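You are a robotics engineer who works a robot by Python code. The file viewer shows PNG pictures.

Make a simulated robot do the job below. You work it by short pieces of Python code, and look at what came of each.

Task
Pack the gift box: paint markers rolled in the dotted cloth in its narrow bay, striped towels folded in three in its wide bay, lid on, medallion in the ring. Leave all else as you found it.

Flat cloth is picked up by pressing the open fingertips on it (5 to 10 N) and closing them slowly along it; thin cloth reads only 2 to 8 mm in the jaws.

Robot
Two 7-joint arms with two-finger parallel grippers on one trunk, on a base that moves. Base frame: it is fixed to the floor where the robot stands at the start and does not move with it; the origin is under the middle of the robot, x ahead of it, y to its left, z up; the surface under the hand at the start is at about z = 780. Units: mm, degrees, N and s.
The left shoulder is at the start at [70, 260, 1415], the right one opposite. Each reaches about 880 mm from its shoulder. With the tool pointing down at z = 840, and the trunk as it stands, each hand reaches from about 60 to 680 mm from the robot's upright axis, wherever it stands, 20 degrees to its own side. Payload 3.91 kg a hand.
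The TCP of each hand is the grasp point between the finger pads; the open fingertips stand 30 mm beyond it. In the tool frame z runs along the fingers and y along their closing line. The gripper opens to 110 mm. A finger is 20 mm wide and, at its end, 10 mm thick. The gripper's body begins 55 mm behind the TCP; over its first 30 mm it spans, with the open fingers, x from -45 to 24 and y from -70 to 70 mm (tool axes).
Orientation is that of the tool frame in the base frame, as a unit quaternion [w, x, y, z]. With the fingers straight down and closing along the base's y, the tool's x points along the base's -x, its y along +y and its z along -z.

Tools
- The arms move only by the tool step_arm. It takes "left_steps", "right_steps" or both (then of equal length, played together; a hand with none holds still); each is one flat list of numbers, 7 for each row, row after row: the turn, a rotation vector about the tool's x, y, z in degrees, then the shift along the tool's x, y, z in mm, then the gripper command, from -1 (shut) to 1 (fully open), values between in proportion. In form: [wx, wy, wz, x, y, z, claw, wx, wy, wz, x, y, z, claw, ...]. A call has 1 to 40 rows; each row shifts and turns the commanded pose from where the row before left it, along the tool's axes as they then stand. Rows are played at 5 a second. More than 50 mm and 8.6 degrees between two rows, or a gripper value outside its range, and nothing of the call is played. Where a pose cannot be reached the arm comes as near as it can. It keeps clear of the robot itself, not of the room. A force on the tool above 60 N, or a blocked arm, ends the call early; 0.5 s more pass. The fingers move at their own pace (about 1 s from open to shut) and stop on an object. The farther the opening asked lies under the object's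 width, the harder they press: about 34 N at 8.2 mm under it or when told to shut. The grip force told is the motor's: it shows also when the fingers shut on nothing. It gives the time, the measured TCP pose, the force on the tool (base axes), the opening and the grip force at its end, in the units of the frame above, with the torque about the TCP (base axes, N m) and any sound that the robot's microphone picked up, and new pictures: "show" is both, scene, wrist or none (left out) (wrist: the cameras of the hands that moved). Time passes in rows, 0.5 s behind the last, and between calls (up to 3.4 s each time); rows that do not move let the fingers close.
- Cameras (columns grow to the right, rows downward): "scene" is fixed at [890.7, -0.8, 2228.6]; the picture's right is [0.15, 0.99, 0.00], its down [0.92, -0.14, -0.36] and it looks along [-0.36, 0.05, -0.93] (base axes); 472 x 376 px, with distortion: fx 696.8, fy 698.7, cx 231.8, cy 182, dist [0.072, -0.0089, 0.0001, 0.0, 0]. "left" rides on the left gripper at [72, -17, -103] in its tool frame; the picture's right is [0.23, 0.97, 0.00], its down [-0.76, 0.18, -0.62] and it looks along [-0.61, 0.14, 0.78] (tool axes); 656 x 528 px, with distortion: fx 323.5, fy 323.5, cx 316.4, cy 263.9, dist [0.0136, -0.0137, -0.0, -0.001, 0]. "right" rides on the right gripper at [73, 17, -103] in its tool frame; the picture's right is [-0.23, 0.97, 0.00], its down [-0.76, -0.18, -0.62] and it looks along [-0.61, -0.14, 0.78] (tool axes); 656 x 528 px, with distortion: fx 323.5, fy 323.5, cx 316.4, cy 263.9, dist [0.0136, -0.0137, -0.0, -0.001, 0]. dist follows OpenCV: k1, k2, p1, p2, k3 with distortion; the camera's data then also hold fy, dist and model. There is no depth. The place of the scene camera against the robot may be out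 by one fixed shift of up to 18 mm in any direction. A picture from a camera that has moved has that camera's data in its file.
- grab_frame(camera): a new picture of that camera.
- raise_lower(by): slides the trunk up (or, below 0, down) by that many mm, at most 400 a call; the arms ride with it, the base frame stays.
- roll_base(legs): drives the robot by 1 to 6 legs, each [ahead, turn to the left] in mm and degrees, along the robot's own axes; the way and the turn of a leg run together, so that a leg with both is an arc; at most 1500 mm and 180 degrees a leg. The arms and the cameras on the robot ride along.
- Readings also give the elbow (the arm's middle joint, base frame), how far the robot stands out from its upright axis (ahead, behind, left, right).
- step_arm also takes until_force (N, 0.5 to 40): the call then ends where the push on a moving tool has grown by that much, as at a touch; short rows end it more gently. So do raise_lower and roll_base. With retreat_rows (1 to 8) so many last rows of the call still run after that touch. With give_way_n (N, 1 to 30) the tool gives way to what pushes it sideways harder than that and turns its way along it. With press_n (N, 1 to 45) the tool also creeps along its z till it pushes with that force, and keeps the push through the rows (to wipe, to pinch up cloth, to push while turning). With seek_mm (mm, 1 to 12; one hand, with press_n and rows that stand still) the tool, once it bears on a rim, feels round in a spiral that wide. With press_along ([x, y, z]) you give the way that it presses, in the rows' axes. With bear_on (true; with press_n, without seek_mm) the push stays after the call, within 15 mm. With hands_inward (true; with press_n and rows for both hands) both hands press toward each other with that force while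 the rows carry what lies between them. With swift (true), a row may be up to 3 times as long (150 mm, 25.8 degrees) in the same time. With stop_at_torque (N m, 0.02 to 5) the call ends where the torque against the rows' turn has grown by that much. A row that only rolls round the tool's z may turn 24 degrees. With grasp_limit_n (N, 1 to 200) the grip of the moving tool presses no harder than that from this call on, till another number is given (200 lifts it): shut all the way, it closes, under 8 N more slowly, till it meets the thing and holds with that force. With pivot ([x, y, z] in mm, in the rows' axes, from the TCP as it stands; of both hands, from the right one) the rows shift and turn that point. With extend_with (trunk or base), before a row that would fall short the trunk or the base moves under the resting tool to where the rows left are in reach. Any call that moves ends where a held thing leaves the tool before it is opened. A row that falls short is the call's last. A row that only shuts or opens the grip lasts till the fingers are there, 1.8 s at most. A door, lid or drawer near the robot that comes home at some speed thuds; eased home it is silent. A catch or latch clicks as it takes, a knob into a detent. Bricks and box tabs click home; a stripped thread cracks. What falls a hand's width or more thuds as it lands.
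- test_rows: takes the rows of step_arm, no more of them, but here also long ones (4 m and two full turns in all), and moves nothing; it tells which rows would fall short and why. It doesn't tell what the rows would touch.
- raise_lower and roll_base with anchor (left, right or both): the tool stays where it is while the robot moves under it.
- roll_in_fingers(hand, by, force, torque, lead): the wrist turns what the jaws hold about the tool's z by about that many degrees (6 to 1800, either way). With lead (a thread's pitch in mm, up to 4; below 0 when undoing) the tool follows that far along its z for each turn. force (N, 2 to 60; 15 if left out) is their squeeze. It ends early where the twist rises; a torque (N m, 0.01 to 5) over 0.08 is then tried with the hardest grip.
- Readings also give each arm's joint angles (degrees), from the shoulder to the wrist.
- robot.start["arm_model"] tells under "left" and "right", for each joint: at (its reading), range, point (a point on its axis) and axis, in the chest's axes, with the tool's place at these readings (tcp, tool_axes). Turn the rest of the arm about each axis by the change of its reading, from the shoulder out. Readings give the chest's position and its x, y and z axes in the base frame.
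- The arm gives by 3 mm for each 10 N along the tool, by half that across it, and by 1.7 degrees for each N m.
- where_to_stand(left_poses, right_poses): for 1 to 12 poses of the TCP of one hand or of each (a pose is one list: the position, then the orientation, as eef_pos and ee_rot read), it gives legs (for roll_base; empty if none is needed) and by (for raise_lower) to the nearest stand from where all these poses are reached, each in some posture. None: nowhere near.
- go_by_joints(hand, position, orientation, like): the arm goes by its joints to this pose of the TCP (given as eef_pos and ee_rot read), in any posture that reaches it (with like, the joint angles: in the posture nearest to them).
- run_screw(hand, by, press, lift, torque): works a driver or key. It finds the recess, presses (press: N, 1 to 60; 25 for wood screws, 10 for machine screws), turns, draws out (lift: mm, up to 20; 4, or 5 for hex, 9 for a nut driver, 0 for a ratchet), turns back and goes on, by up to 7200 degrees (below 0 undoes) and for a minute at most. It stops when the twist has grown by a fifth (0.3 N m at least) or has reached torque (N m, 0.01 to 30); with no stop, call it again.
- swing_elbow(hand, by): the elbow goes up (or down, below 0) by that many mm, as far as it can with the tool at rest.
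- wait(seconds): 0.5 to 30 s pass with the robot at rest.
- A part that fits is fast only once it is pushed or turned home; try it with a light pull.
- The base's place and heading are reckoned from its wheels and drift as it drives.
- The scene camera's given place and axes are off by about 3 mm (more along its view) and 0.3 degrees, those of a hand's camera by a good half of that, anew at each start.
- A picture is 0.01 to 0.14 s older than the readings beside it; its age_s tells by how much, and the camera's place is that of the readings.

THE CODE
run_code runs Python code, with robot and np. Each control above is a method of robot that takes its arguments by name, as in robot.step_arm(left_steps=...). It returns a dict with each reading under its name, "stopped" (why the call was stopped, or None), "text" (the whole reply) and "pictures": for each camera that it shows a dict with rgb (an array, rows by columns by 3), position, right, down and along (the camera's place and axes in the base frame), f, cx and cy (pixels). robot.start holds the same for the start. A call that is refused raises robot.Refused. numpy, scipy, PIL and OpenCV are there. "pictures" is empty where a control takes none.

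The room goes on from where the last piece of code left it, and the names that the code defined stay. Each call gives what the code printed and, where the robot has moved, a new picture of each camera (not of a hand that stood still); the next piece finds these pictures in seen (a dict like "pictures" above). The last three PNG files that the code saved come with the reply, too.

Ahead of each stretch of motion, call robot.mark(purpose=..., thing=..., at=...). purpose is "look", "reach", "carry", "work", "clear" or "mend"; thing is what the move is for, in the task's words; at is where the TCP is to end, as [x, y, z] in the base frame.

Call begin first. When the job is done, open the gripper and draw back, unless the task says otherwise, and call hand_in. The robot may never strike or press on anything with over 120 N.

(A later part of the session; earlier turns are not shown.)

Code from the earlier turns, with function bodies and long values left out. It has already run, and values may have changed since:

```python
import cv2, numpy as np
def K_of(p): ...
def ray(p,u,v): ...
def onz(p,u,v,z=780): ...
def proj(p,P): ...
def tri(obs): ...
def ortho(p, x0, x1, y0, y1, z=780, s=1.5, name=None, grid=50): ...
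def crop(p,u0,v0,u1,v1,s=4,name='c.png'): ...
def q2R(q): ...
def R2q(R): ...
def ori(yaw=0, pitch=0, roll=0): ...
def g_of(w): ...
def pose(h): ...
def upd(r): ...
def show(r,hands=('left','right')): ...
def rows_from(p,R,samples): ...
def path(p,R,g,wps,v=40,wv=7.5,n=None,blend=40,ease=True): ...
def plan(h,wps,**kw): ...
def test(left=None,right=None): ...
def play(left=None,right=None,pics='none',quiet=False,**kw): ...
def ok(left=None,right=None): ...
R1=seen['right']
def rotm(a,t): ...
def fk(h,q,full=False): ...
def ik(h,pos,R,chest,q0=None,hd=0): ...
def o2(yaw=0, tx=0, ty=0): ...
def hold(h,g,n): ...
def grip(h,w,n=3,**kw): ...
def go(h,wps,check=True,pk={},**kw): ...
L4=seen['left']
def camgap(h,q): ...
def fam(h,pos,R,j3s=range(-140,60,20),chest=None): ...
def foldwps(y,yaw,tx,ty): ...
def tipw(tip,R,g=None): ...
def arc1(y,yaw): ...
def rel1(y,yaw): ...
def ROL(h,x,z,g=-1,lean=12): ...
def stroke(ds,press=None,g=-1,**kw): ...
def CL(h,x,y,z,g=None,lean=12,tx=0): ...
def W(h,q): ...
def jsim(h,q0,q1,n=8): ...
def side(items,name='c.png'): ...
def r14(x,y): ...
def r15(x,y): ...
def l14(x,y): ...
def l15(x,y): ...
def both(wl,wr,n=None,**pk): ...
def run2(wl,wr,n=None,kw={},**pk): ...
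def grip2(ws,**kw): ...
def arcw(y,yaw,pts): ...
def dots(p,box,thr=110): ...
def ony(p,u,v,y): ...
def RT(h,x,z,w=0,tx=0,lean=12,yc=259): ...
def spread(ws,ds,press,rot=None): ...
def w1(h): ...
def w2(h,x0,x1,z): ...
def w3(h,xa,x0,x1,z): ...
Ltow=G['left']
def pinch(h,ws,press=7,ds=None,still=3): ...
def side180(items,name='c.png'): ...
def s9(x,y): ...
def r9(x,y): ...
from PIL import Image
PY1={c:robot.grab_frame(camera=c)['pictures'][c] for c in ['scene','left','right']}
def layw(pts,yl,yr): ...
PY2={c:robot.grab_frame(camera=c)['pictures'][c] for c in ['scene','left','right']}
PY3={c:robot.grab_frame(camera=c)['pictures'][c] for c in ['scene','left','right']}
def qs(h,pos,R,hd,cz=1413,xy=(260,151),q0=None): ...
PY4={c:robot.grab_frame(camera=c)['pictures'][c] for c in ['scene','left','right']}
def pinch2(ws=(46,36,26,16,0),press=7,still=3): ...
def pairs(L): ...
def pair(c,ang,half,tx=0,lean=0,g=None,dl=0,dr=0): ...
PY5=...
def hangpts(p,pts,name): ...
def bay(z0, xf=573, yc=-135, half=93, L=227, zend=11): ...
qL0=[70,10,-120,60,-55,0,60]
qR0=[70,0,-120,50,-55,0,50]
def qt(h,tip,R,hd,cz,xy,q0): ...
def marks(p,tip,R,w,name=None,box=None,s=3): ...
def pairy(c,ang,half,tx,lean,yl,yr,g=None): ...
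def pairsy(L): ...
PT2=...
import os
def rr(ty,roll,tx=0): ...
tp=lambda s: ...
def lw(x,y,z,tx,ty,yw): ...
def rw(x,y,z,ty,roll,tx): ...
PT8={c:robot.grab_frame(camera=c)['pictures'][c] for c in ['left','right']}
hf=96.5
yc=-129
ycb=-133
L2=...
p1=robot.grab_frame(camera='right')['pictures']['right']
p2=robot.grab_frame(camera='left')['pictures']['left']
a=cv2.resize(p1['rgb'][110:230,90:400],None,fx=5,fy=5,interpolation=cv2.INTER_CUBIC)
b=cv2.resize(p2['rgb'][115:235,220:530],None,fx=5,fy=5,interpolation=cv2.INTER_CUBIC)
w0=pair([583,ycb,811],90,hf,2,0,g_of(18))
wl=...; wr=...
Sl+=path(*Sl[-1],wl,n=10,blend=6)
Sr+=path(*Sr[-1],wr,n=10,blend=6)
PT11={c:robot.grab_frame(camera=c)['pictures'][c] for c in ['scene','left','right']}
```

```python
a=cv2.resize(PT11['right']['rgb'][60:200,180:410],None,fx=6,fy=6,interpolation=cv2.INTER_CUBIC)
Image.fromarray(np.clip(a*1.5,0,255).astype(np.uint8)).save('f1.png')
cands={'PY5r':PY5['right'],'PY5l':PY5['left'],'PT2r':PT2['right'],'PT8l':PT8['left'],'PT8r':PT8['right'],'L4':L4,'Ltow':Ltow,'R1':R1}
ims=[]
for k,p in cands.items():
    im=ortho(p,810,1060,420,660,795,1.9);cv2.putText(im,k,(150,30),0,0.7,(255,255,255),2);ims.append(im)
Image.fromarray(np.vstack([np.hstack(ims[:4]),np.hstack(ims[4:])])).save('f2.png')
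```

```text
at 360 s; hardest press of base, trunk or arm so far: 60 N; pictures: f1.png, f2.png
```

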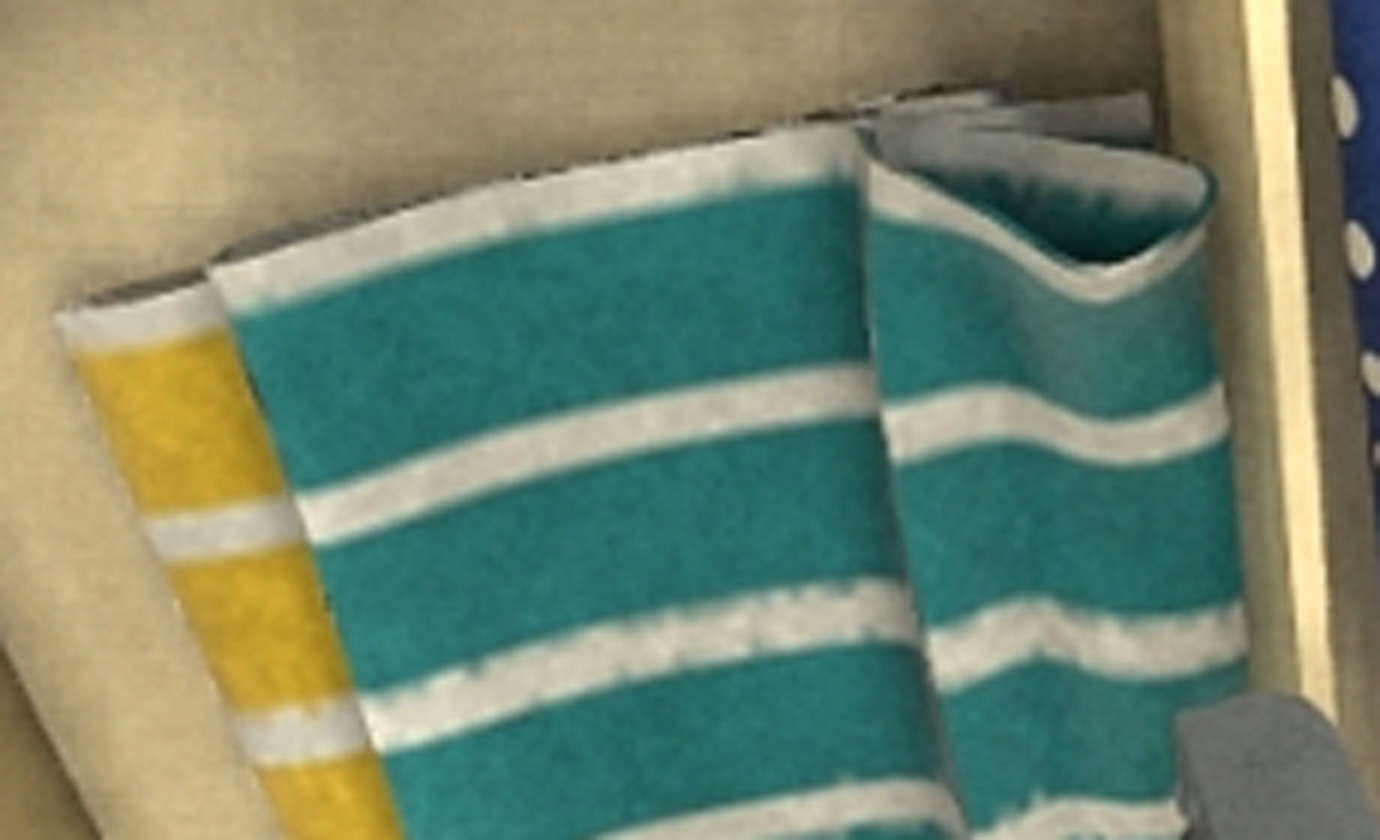

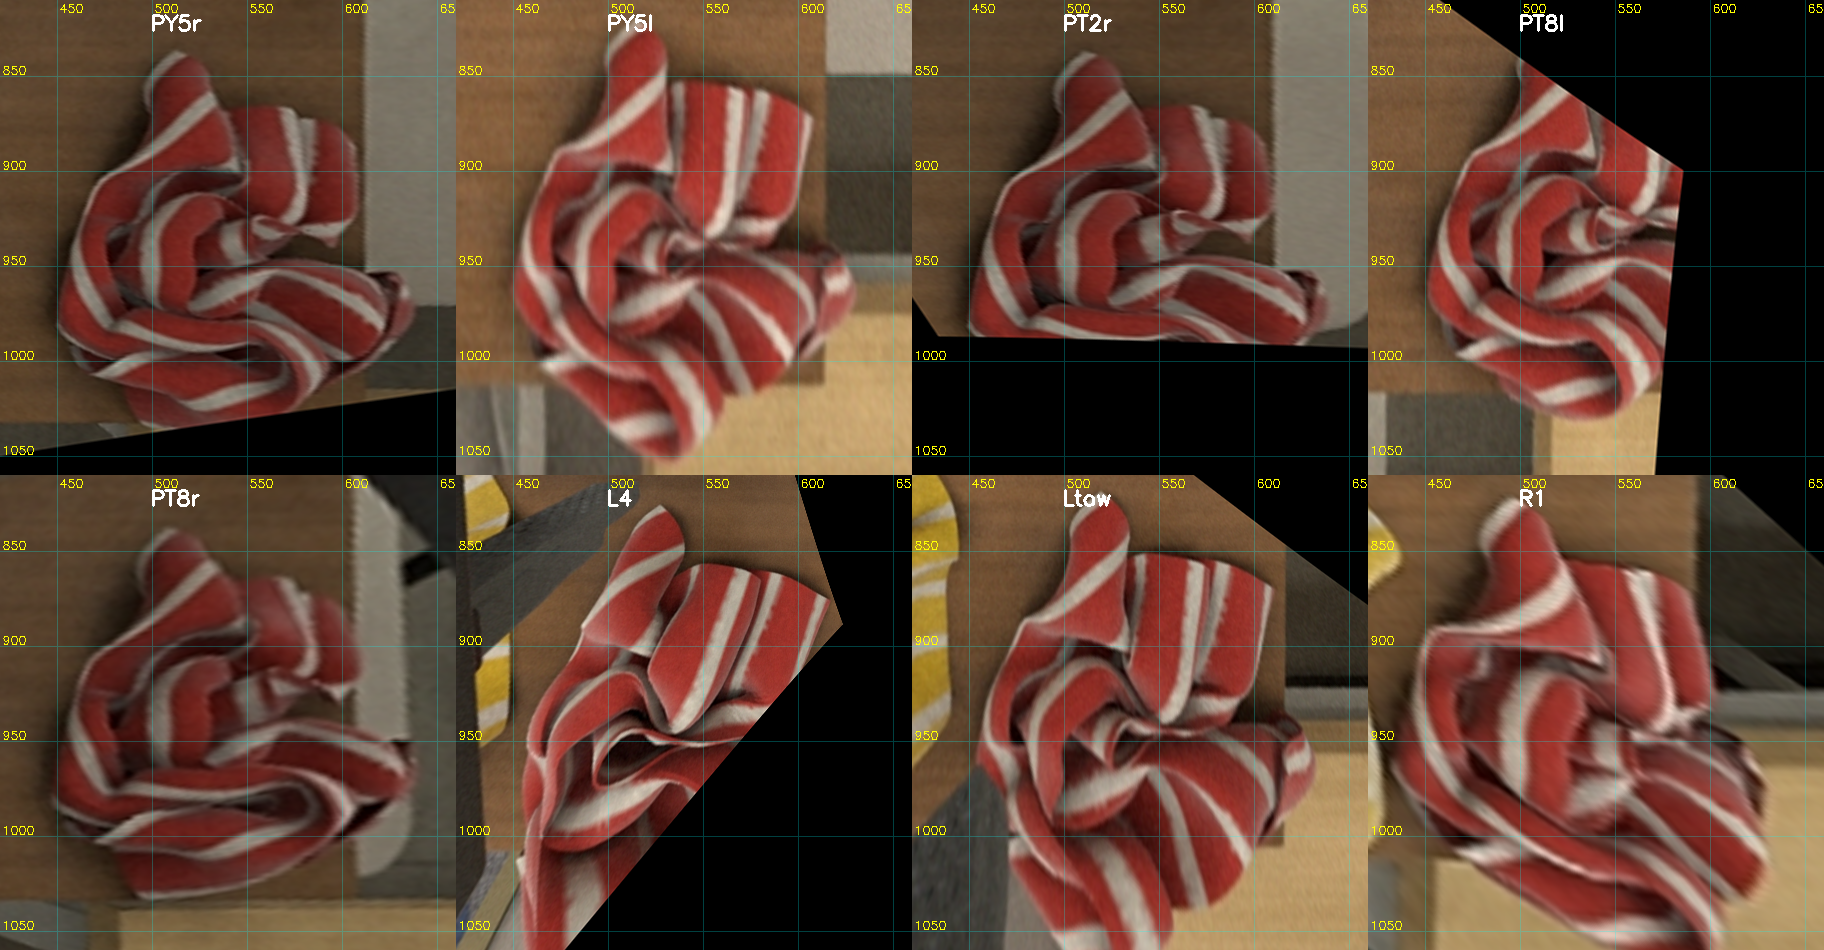

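```python
print('foot A',onz(PY2['left'],118,200,0).round(),onz(PY4['left'],70,130,0).round())
print(sorted(os.listdir('pics'))[-12:],len(os.listdir('pics')))
allp={'PY2l':PY2['left'],'PY3l':PY3['left'],'PY4l':PY4['left'],'PY1r':PY1['right'],'PY5r':PY5['right'],'L4':L4,'Ltow':Ltow}
for k,p in allp.items(): print(k,np.round(p['position']),proj(p,[[480,570,0],[480,570,700]]).round().tolist())
Image.fromarray(np.hstack([PY2['left']['rgb'],PY3['left']['rgb'],PY4['left']['rgb']])).save('f1.png')
```

```text
foot A [ 457. -294.    0.] [ 335. -327.    0.]
['579_scene.json', '579_scene.png', '580_left.json', '580_left.png', '581_right.json', '581_right.png', '582_left.json', '582_left.png', '582_right.json', '582_right.png', '582_scene.json', '582_scene.png'] 1006
PY2l [392. 485. 921.] [[355.0, -6.0], [514.0, 30.0]]
PY3l [387. 525. 918.] [[346.0, 8.0], [458.0, 84.0]]
PY4l [ 414.  454. 1012.] [[369.0, 12.0], [488.0, 20.0]]
PY1r [ 684.   53. 1222.] [[537.0, 29.0], [569.0, 200.0]]
PY5r [ 787.  150. 1250.] [[309.0, 171.0], [304.0, 291.0]]
L4 [768. 584. 947.] [[185.0, -37.0], [-92.0, -37.0]]
Ltow [ 663.  474. 1037.] [[190.0, -259.0], [234894.0, 991768.0]]
at 360 s; hardest press of base, trunk or arm so far: 60 N; pictures: f1.png
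```

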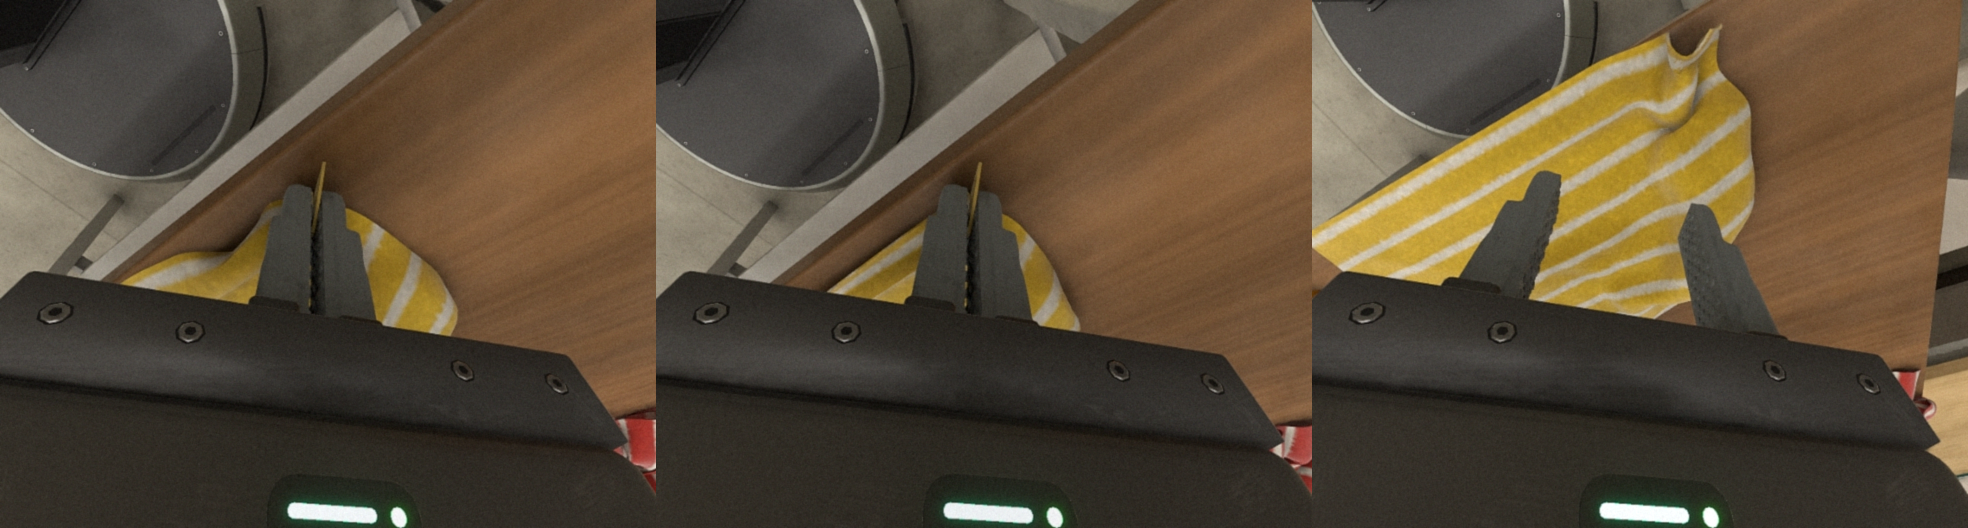

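```python
for hd in (22,28,34):
  for cz in (1375,1310):
    print(hd,cz,'L',qt('left',[890,585,782],ori(-60,10),hd,cz,(382,245),qL0),'R',qt('right',[855,518,782],ori(180,0),hd,cz,(382,245),qR0),'R2',qt('right',[855,518,782],ori(0,15),hd,cz,(382,245),qR0))
side([(L4,150,130,450,330,4)],'f1.png');print(proj(L4,[[830,522,790],[875,612,782]]).round(),proj(Ltow,[[830,522,790],[875,612,782]]).round())
```

```text
22 1375 L ([66, 4, -118, 38, -46, 12, 51], 0.0) R ([43, -21, -33, 25, -24, -68, -98], 8.0) R2 ([48, -21, -70, 24, -42, -54, 123], 0.0)
22 1310 L ([74, 10, -114, 56, -51, 6, 57], 0.0) R ([55, -21, -45, 19, -59, -59, -60], 0.0) R2 ([61, -20, -92, 35, -67, -36, 162], 0.0)
28 1375 L ([66, -11, -142, 24, -34, 32, 65], 0.0) R ([66, -21, -141, 30, -46, 20, 8], 5.5) R2 ([51, -13, -77, 35, -55, -50, 145], 0.1)
28 1310 L ([72, -1, -112, 40, -55, 11, 49], 0.0) R ([69, -14, -109, 38, -66, -2, -7], 0.0) R2 ([56, -10, -76, 47, -73, -51, 163], 0.2)
34 1375 L ([63, -18, -145, 15, -35, 35, 61], 18.5) R ([67, -10, -125, 39, -53, 7, 3], 0.0) R2 ([48, -4, -72, 46, -60, -55, 152], 0.1)
34 1310 L ([73, -15, -137, 27, -43, 32, 59], 0.0) R ([76, -5, -121, 57, -58, 3, 11], 0.0) R2 ([53, -3, -69, 56, -80, -57, 170], 0.0)
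[[394. 192.]
 [584.  18.]] [[430.  70.]
 [550.  34.]]
at 360 s; hardest press of base, trunk or arm so far: 60 N; pictures: f1.png
```

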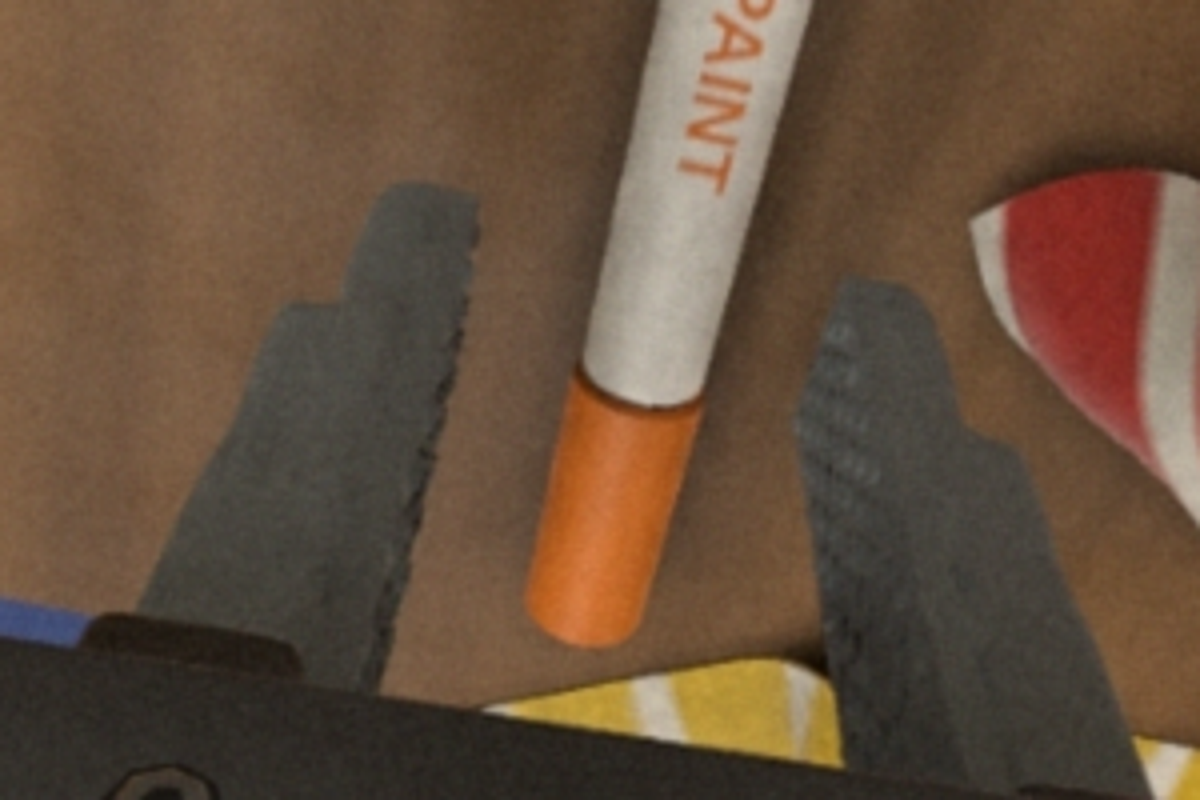

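```python
robot.mark(purpose='reach',thing='red striped towel',at=[698,430,895])
r=upd(robot.roll_base(legs=[[0,91],[124,-27]]));show(r);print(r['robot x, y, heading'])
if r['stopped'] is None:
    PR0={c:robot.grab_frame(camera=c)['pictures'][c] for c in ['scene','left','right']}
    r=upd(robot.raise_lower(by=-60));show(r);print(r['chest position'])
    PR1={c:robot.grab_frame(camera=c)['pictures'][c] for c in ['scene','left','right']}
```

```text
t 365.8 stopped: None
left [711.4, 414.7, 959.7] z [-0.0, -0.0, -1.0] y [0.484, 0.875, -0.002] F [-0.2, 0.0, -0.3] T [0.0, -0.03, 0.0] w 56.4 gf 0.1 J [80.9, -1.2, -111.9, 107.1, -71.6, -15.0, 142.8]
right [880.8, 320.7, 959.5] z [0.0, 0.0, -1.0] y [-0.482, -0.876, -0.004] F [-0.2, 0.0, -0.1] T [-0.01, -0.02, 0.0] w 56.8 gf 0.1 J [88.1, 16.4, -120.2, 99.5, -59.6, -6.8, 46.4]
[389.6, 243.2, 25.8]
t 367.1 stopped: None
left [710.6, 415.2, 900.0] z [0.0, -0.0, -1.0] y [0.484, 0.875, 0.001] F [-0.1, 0.4, -0.1] T [-0.05, -0.01, 0.01] w 56.4 gf 0.0 J [81.0, -1.3, -112.0, 107.1, -71.6, -14.9, 142.9]
right [880.1, 321.1, 901.0] z [0.0, 0.0, -1.0] y [-0.482, -0.876, -0.004] F [-0.1, 0.0, 0.2] T [-0.01, -0.01, -0.01] w 56.8 gf 0.0 J [88.3, 16.4, -120.2, 99.7, -59.7, -6.6, 46.5]
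[388.0, 241.6, 1313.6]
at 367 s; hardest press of base, trunk or arm so far: 60 N; pictures: scene, right, left
```

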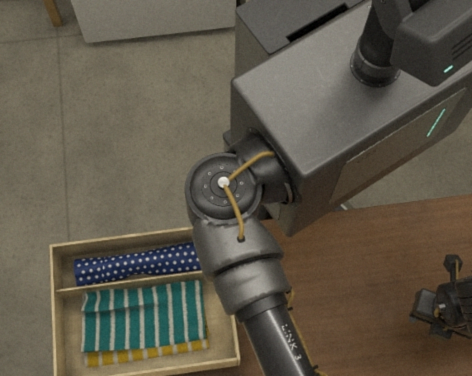

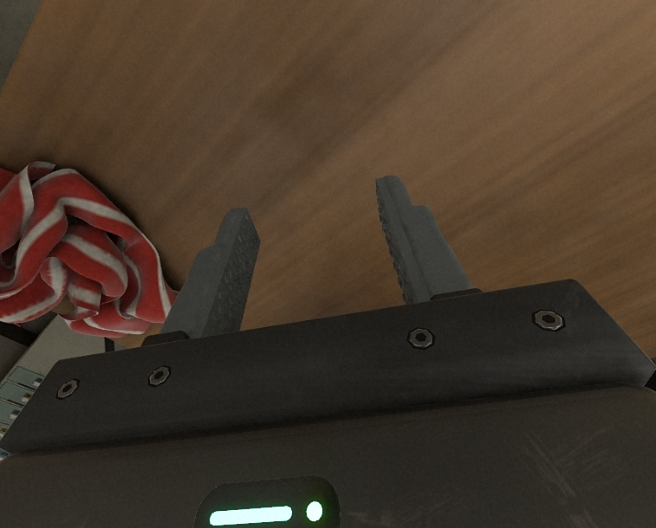

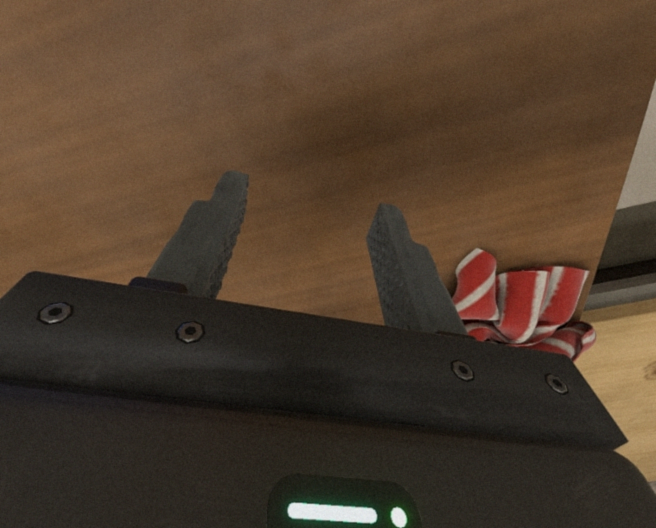

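```python
wl=[tipw([800,550,885],ori(-45,5),g_of(48)),tipw([868,612,868],ori(-60,12),g_of(48))]
wr=[tipw([835,465,872],o2(135,0,8),g_of(48))]
S=both(wl,wr,v=35);t=ok(**S);print(len(S['left']),t)
if 'every row' in t:
    r=play(**S)
    PR2={c:robot.grab_frame(camera=c)['pictures'][c] for c in ['left','right']}
    a=ortho(PR2['right'],800,980,460,640,786,4.5,grid=20);b=ortho(PR2['left'],800,980,460,640,786,4.5,grid=20)
    Image.fromarray(np.hstack([a,b])).save('f2.png')
```

```text
9 every row is in reach
t 369.6 stopped: None
left [864.8, 617.6, 897.1] z [0.11, -0.18, -0.98] y [0.867, 0.499, 0.004] F [-0.1, 0.1, 0.0] T [0.0, -0.02, 0.01] w 47.4 gf 0.0 J [84.6, 15.6, -116.4, 72.0, -51.0, 8.7, 63.7]
right [835.1, 461.1, 901.0] z [0.0, 0.14, -0.99] y [-0.705, -0.703, -0.098] F [-0.3, -0.4, -0.5] T [0.08, -0.06, 0.0] w 48.8 gf 0.1 J [83.6, 1.4, -112.9, 85.1, -59.0, -7.2, 63.9]
at 370 s; hardest press of base, trunk or arm so far: 60 N; pictures: scene, right, left, f2.png
```

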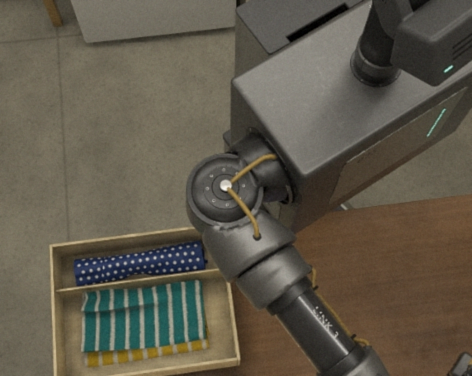

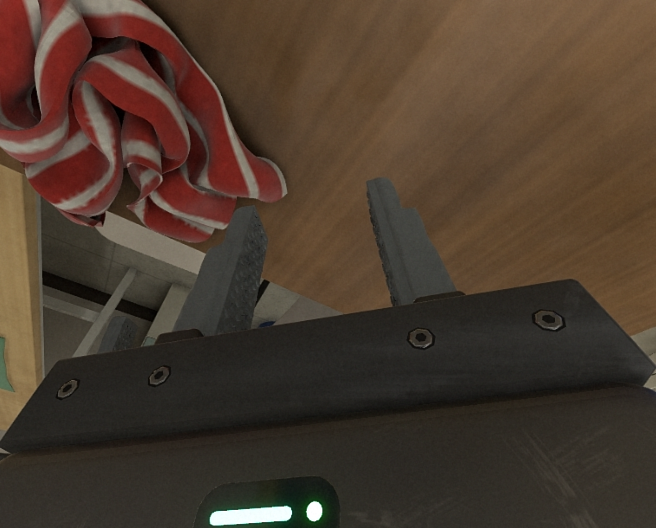

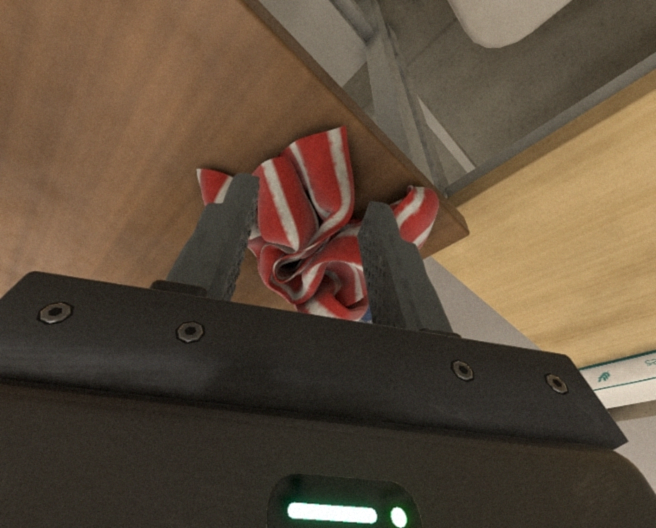

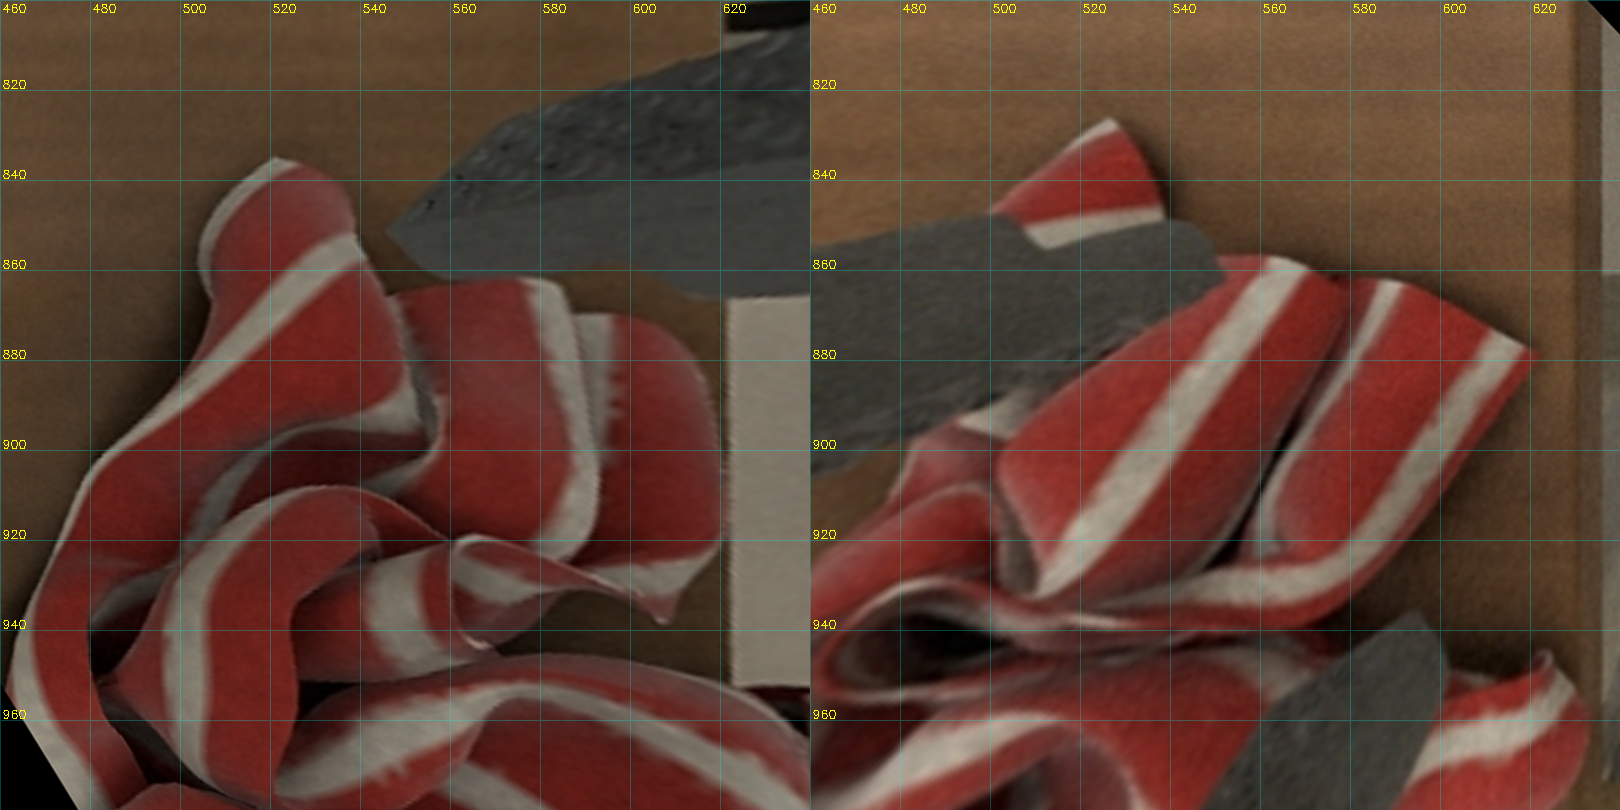

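```python
pr,pl=PR2['right'],PR2['left']
def t2(a,b): 
    X,res=tri([(pr,*proj(pr,[[*a,786]])[0]),(pl,*proj(pl,[[*b,786]])[0])]);return X.round(1),res.round(1)
for n,a,b in[('Q1',(835,521),(826.5,527)),('s2',(854,539),(848,538.5)),('s7',(863,581),(858,566)),('s8',(870,592),(863,589)),('s7 far',(922,582),(931,511))]:
    print(n,t2(a,b))
print('Q2',onz(pl,346,126,782),tri([(pl,346,126),(PR1['left'],589,269)]))
side([(pr,100,100,310,260,5),(pl,180,110,380,270,4)],'f1.png')
side([(L4,370,0,640,260,4),(PR1['left'],440,230,610,360,5)],'f2.png')
```

```text
Q1 (array([830.5, 523.7, 780.9]), array([3.5, 3.5]))
s2 (array([851.1, 538.6, 785.5]), array([3., 3.]))
s7 (array([859.7, 571.8, 794.4]), array([3.9, 3.9]))
s8 (array([866.5, 589.8, 786.8]), array([3.7, 3.7]))
s7 far (array([910.4, 544.7, 823.5]), array([3.2, 3.2]))
Q2 [881.2 620.9 782. ] (array([882.2, 620. , 779.4]), array([0., 0.]))
at 370 s; hardest press of base, trunk or arm so far: 60 N; pictures: f1.png, f2.png
```

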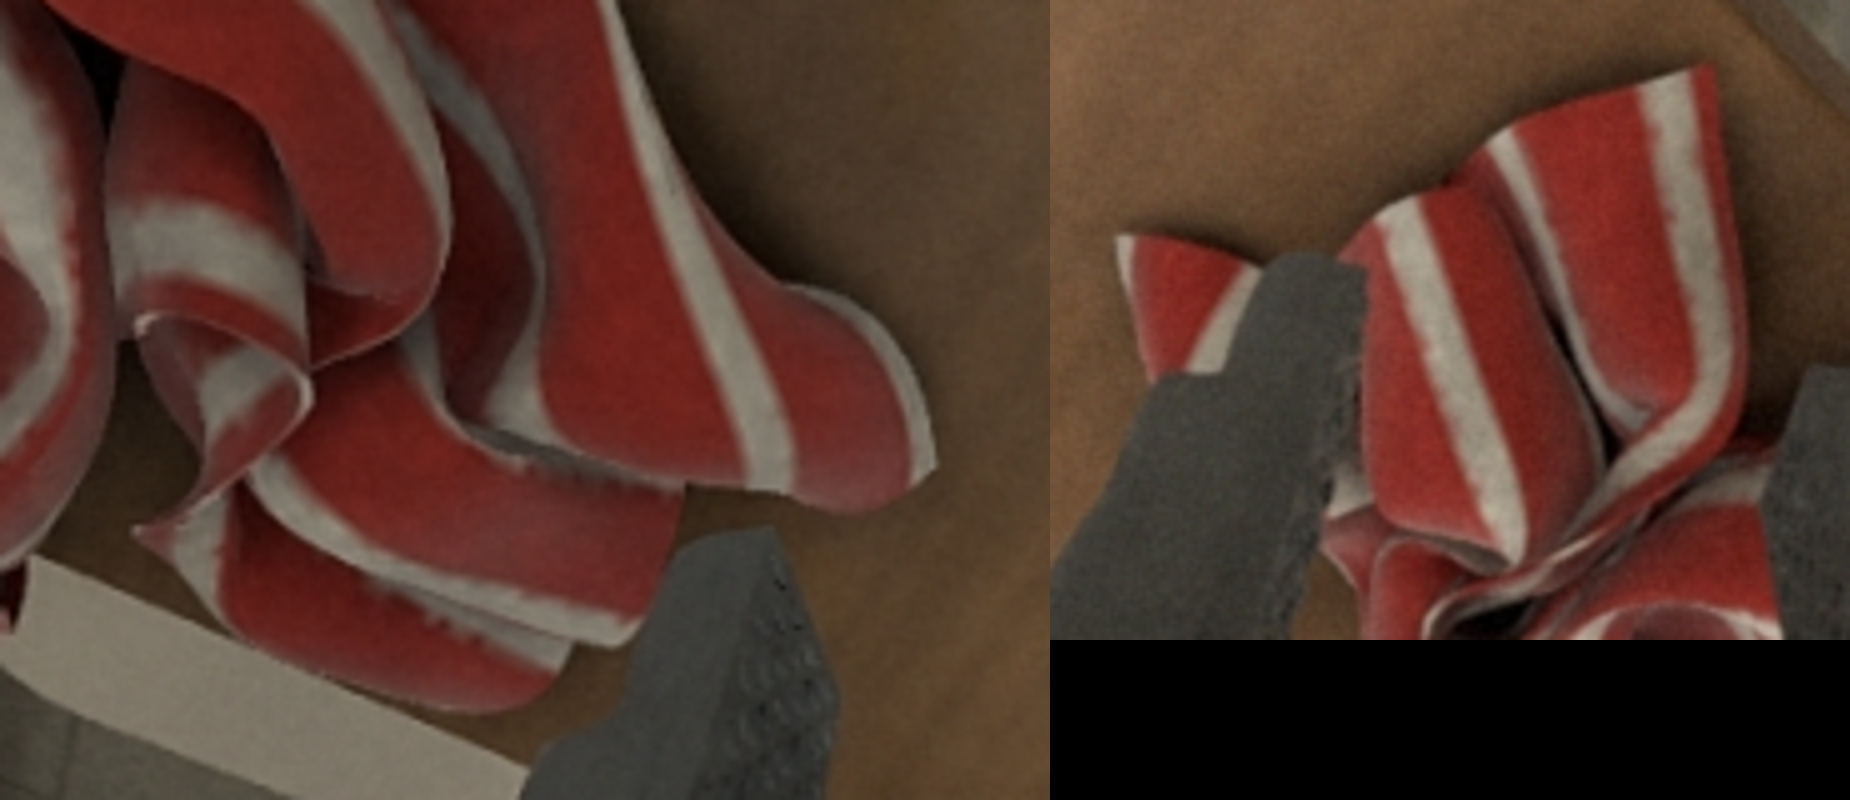

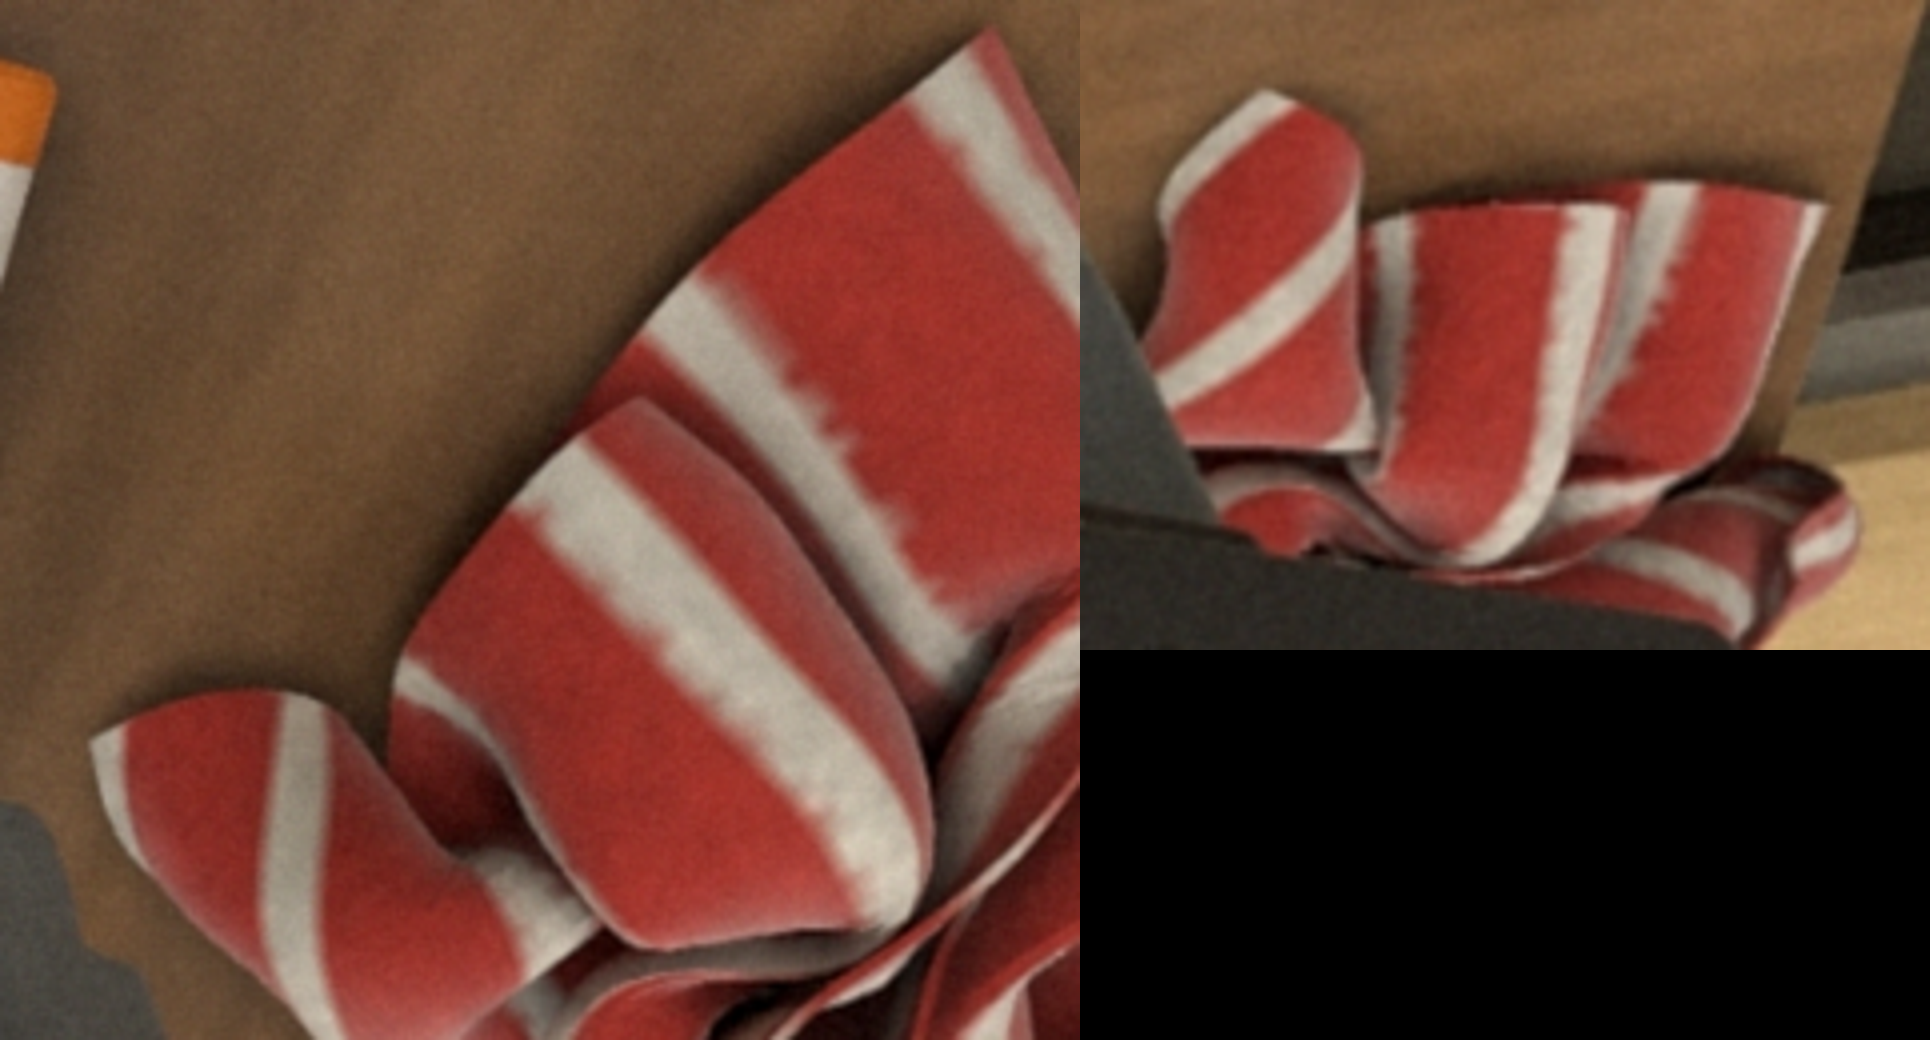

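```python
RR=ori(191);tR=np.array([853,521,782.])
wl=[tipw([862,680,872],ori(-60,14),g_of(48))]
wr=[tipw([845,495,850],o2(170,0,3),g_of(46)),tipw(tR+[0,0,42],RR,g_of(46))]
print(ok(**both(wl,wr+[tipw(tR,RR)])))
robot.mark(purpose='reach',thing='red striped towel, right corner',at=list(tipw(tR,RR)[0]))
Sl=plan('left',wl,n=5);Sr=plan('right',wr,n=9)
t=ok(Sl+[Sl[-1]]*4,Sr);print(t)
if 'every row' in t:
    r=play(Sl,Sr)
    PR3={c:robot.grab_frame(camera=c)['pictures'][c] for c in ['left','right']}
    marks(PR3['right'],tR,RR,46,'f1.png',(150,30,490,330),4);
```

```text
every row is in reach
every row is in reach
t 371.8 stopped: None
left [858.7, 686.2, 900.6] z [0.11, -0.21, -0.97] y [0.866, 0.5, -0.008] F [0.2, 0.0, 0.2] T [0.01, 0.01, 0.0] w 47.4 gf 0.1 J [85.9, 20.4, -119.7, 67.0, -48.4, 16.3, 56.3]
right [853.1, 521.5, 854.1] z [-0.0, 0.0, -1.0] y [0.189, -0.982, -0.002] F [-0.1, 0.2, 0.3] T [-0.01, -0.02, -0.01] w 45.8 gf 0.2 J [79.5, -17.9, -125.6, 48.6, -58.4, 12.8, -1.8]
at 372 s; hardest press of base, trunk or arm so far: 60 N; pictures: scene, right, left, f1.png
```

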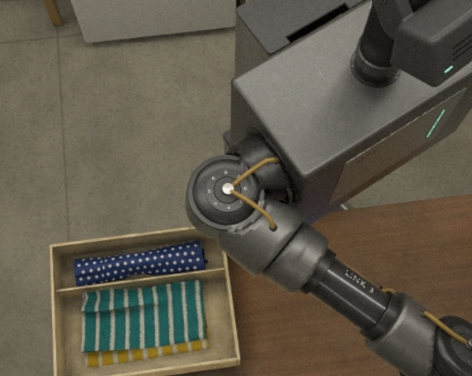

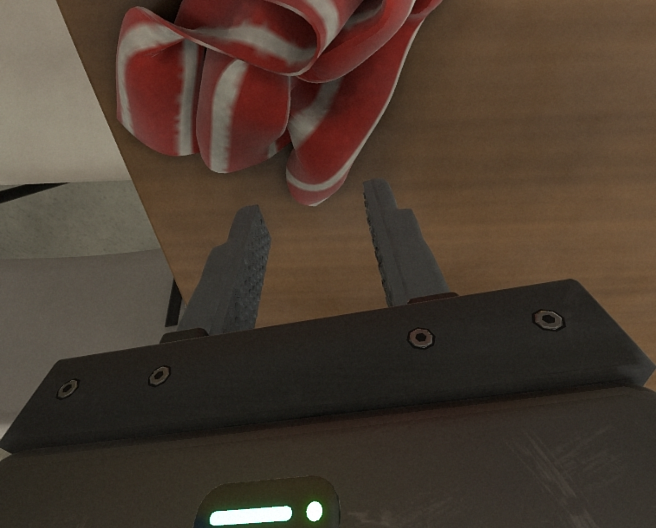

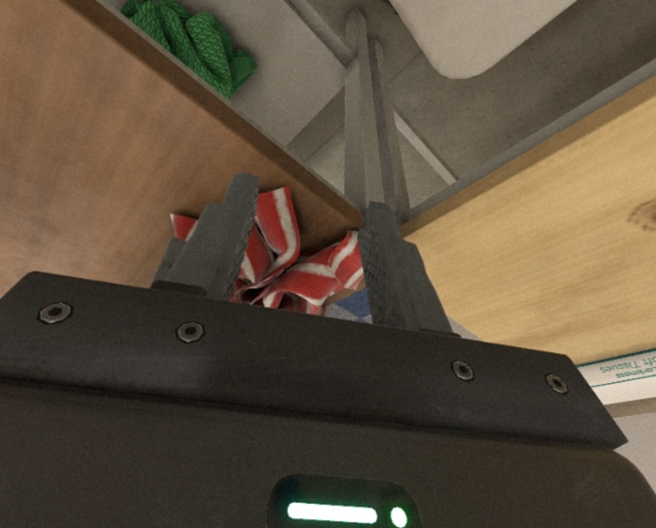

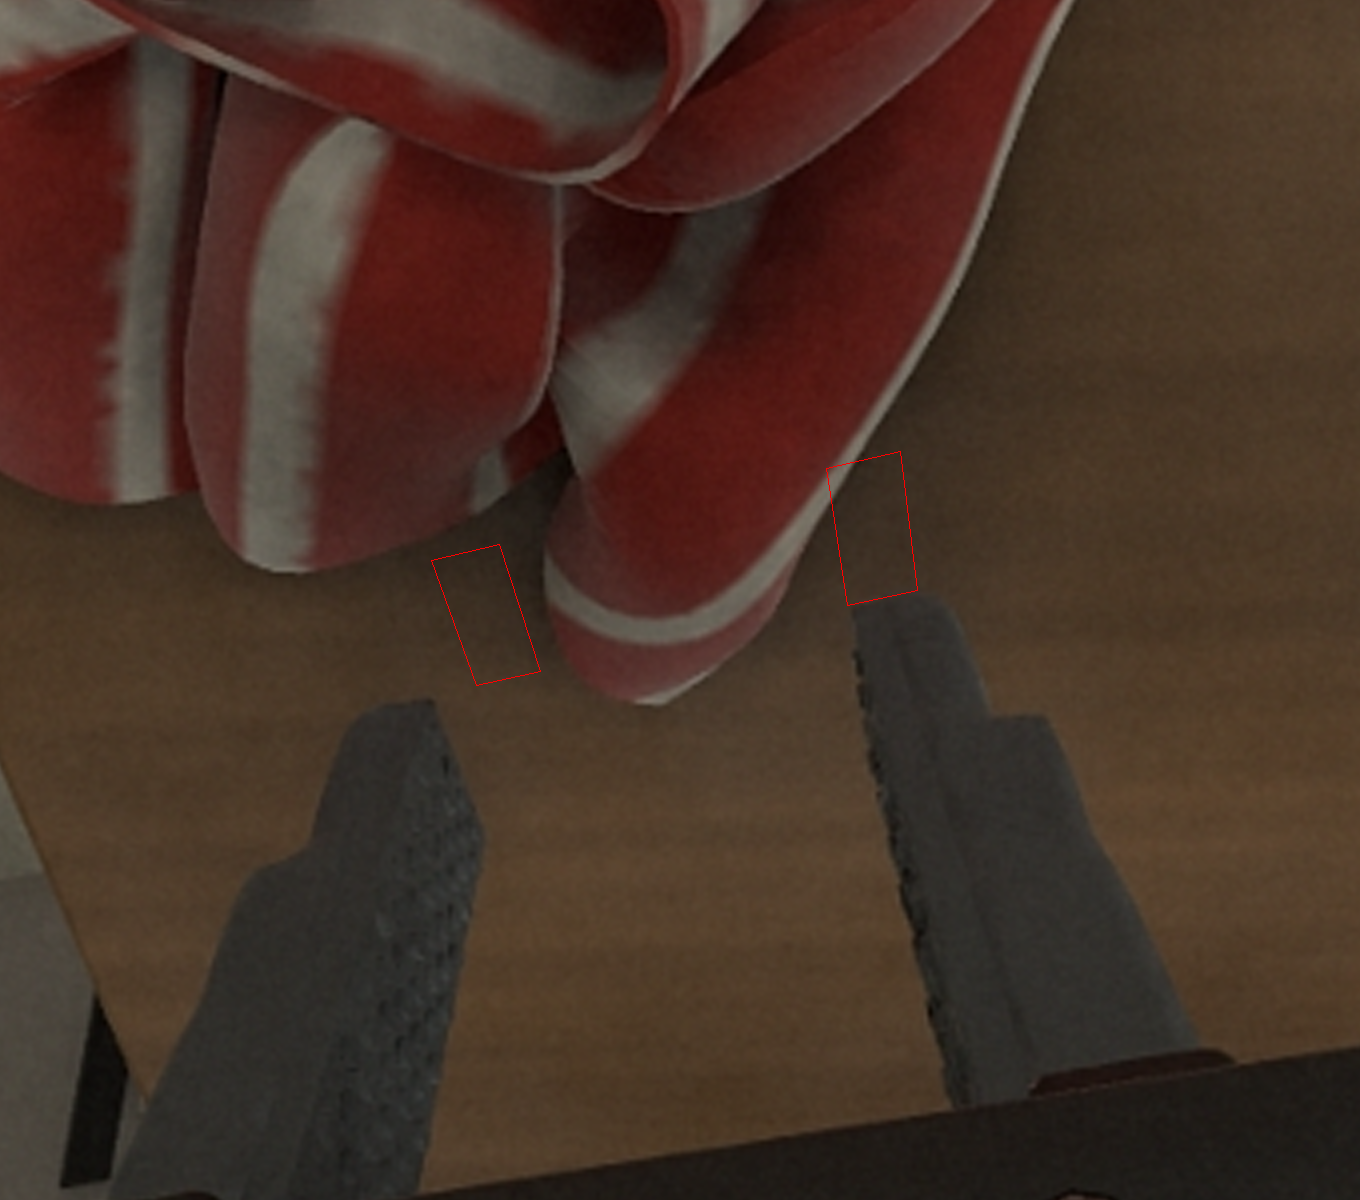

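```python
r=run2(None,[tipw(tR+[0,0,0.5],RR,g_of(46))],v=20)
if r['stopped'] is None: r=pinch('right',[30,16,0],press=4,still=2)
print([k for k in r if 'reach' in k])
```

```text
t 373.1 stopped: None
right [853.5, 520.7, 812.2] z [0.0, -0.0, -1.0] y [0.189, -0.982, 0.002] F [-0.1, 0.0, 0.0] T [0.0, -0.02, -0.01] w 45.8 gf 0.1 J [71.3, -20.8, -124.0, 34.7, -59.9, 10.6, -11.3]
t 375.5 stopped: None
right [853.3, 520.8, 810.8] z [0.01, -0.0, -1.0] y [0.187, -0.982, 0.003] F [-0.2, 0.7, 4.2] T [0.0, 0.02, 0.0] w 2.8 gf 34.6 J [71.1, -21.0, -124.2, 34.3, -59.7, 10.6, -11.4]
left_mean force [0.05, 0.06, -0.16]
right_mean force [-0.08, -0.45, 3.29]
[]
at 375 s; hardest press of base, trunk or arm so far: 60 N; pictures: scene, right
```

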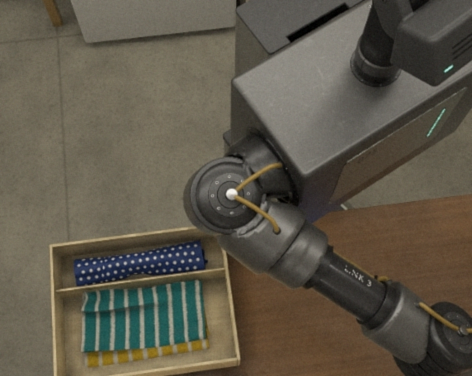

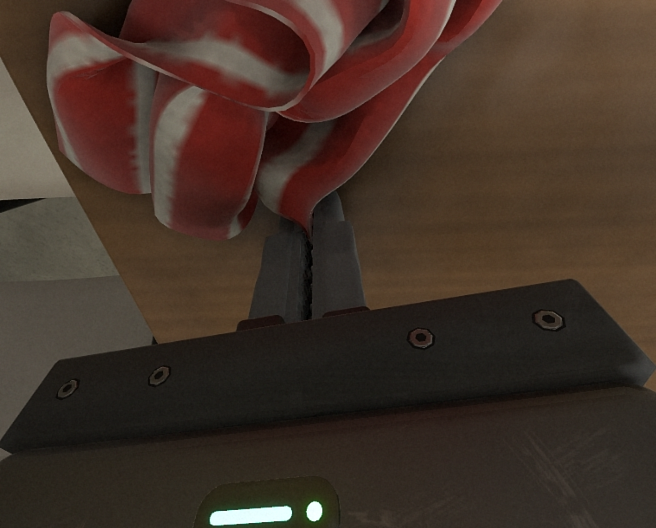

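```python
robot.mark(purpose='work',thing='red striped towel, draw the short edge out',at=[822,425,826])
wr=[tipw([847,505,797],ori(194)),tipw([822,425,796],ori(208))]
wl=[tipw([862,640,865],ori(-55,12),g_of(48))]
r=run2(wl,wr,v=18)
PR4={c:robot.grab_frame(camera=c)['pictures'][c] for c in ['left','right']}
a=ortho(PR4['right'],790,990,400,640,786,3.8,grid=20);b=ortho(PR4['left'],790,990,400,640,786,3.8,grid=20)
Image.fromarray(np.hstack([a,b])).save('f2.png')
```

```text
t 377.7 stopped: None
left [858.5, 645.1, 894.0] z [0.13, -0.17, -0.98] y [0.82, 0.573, 0.005] F [-0.3, 0.4, 0.0] T [-0.05, -0.04, 0.01] w 47.4 gf 0.1 J [84.4, 18.8, -116.5, 72.5, -50.0, 8.0, 65.9]
right [821.6, 424.5, 824.4] z [-0.0, 0.0, -1.0] y [0.47, -0.883, -0.004] F [0.0, 0.1, -0.2] T [-0.02, -0.02, -0.04] w 2.5 gf 33.5 J [76.9, -1.7, -119.5, 78.3, -58.8, -7.1, -10.7]
at 378 s; hardest press of base, trunk or arm so far: 60 N; pictures: scene, right, left, f2.png
```

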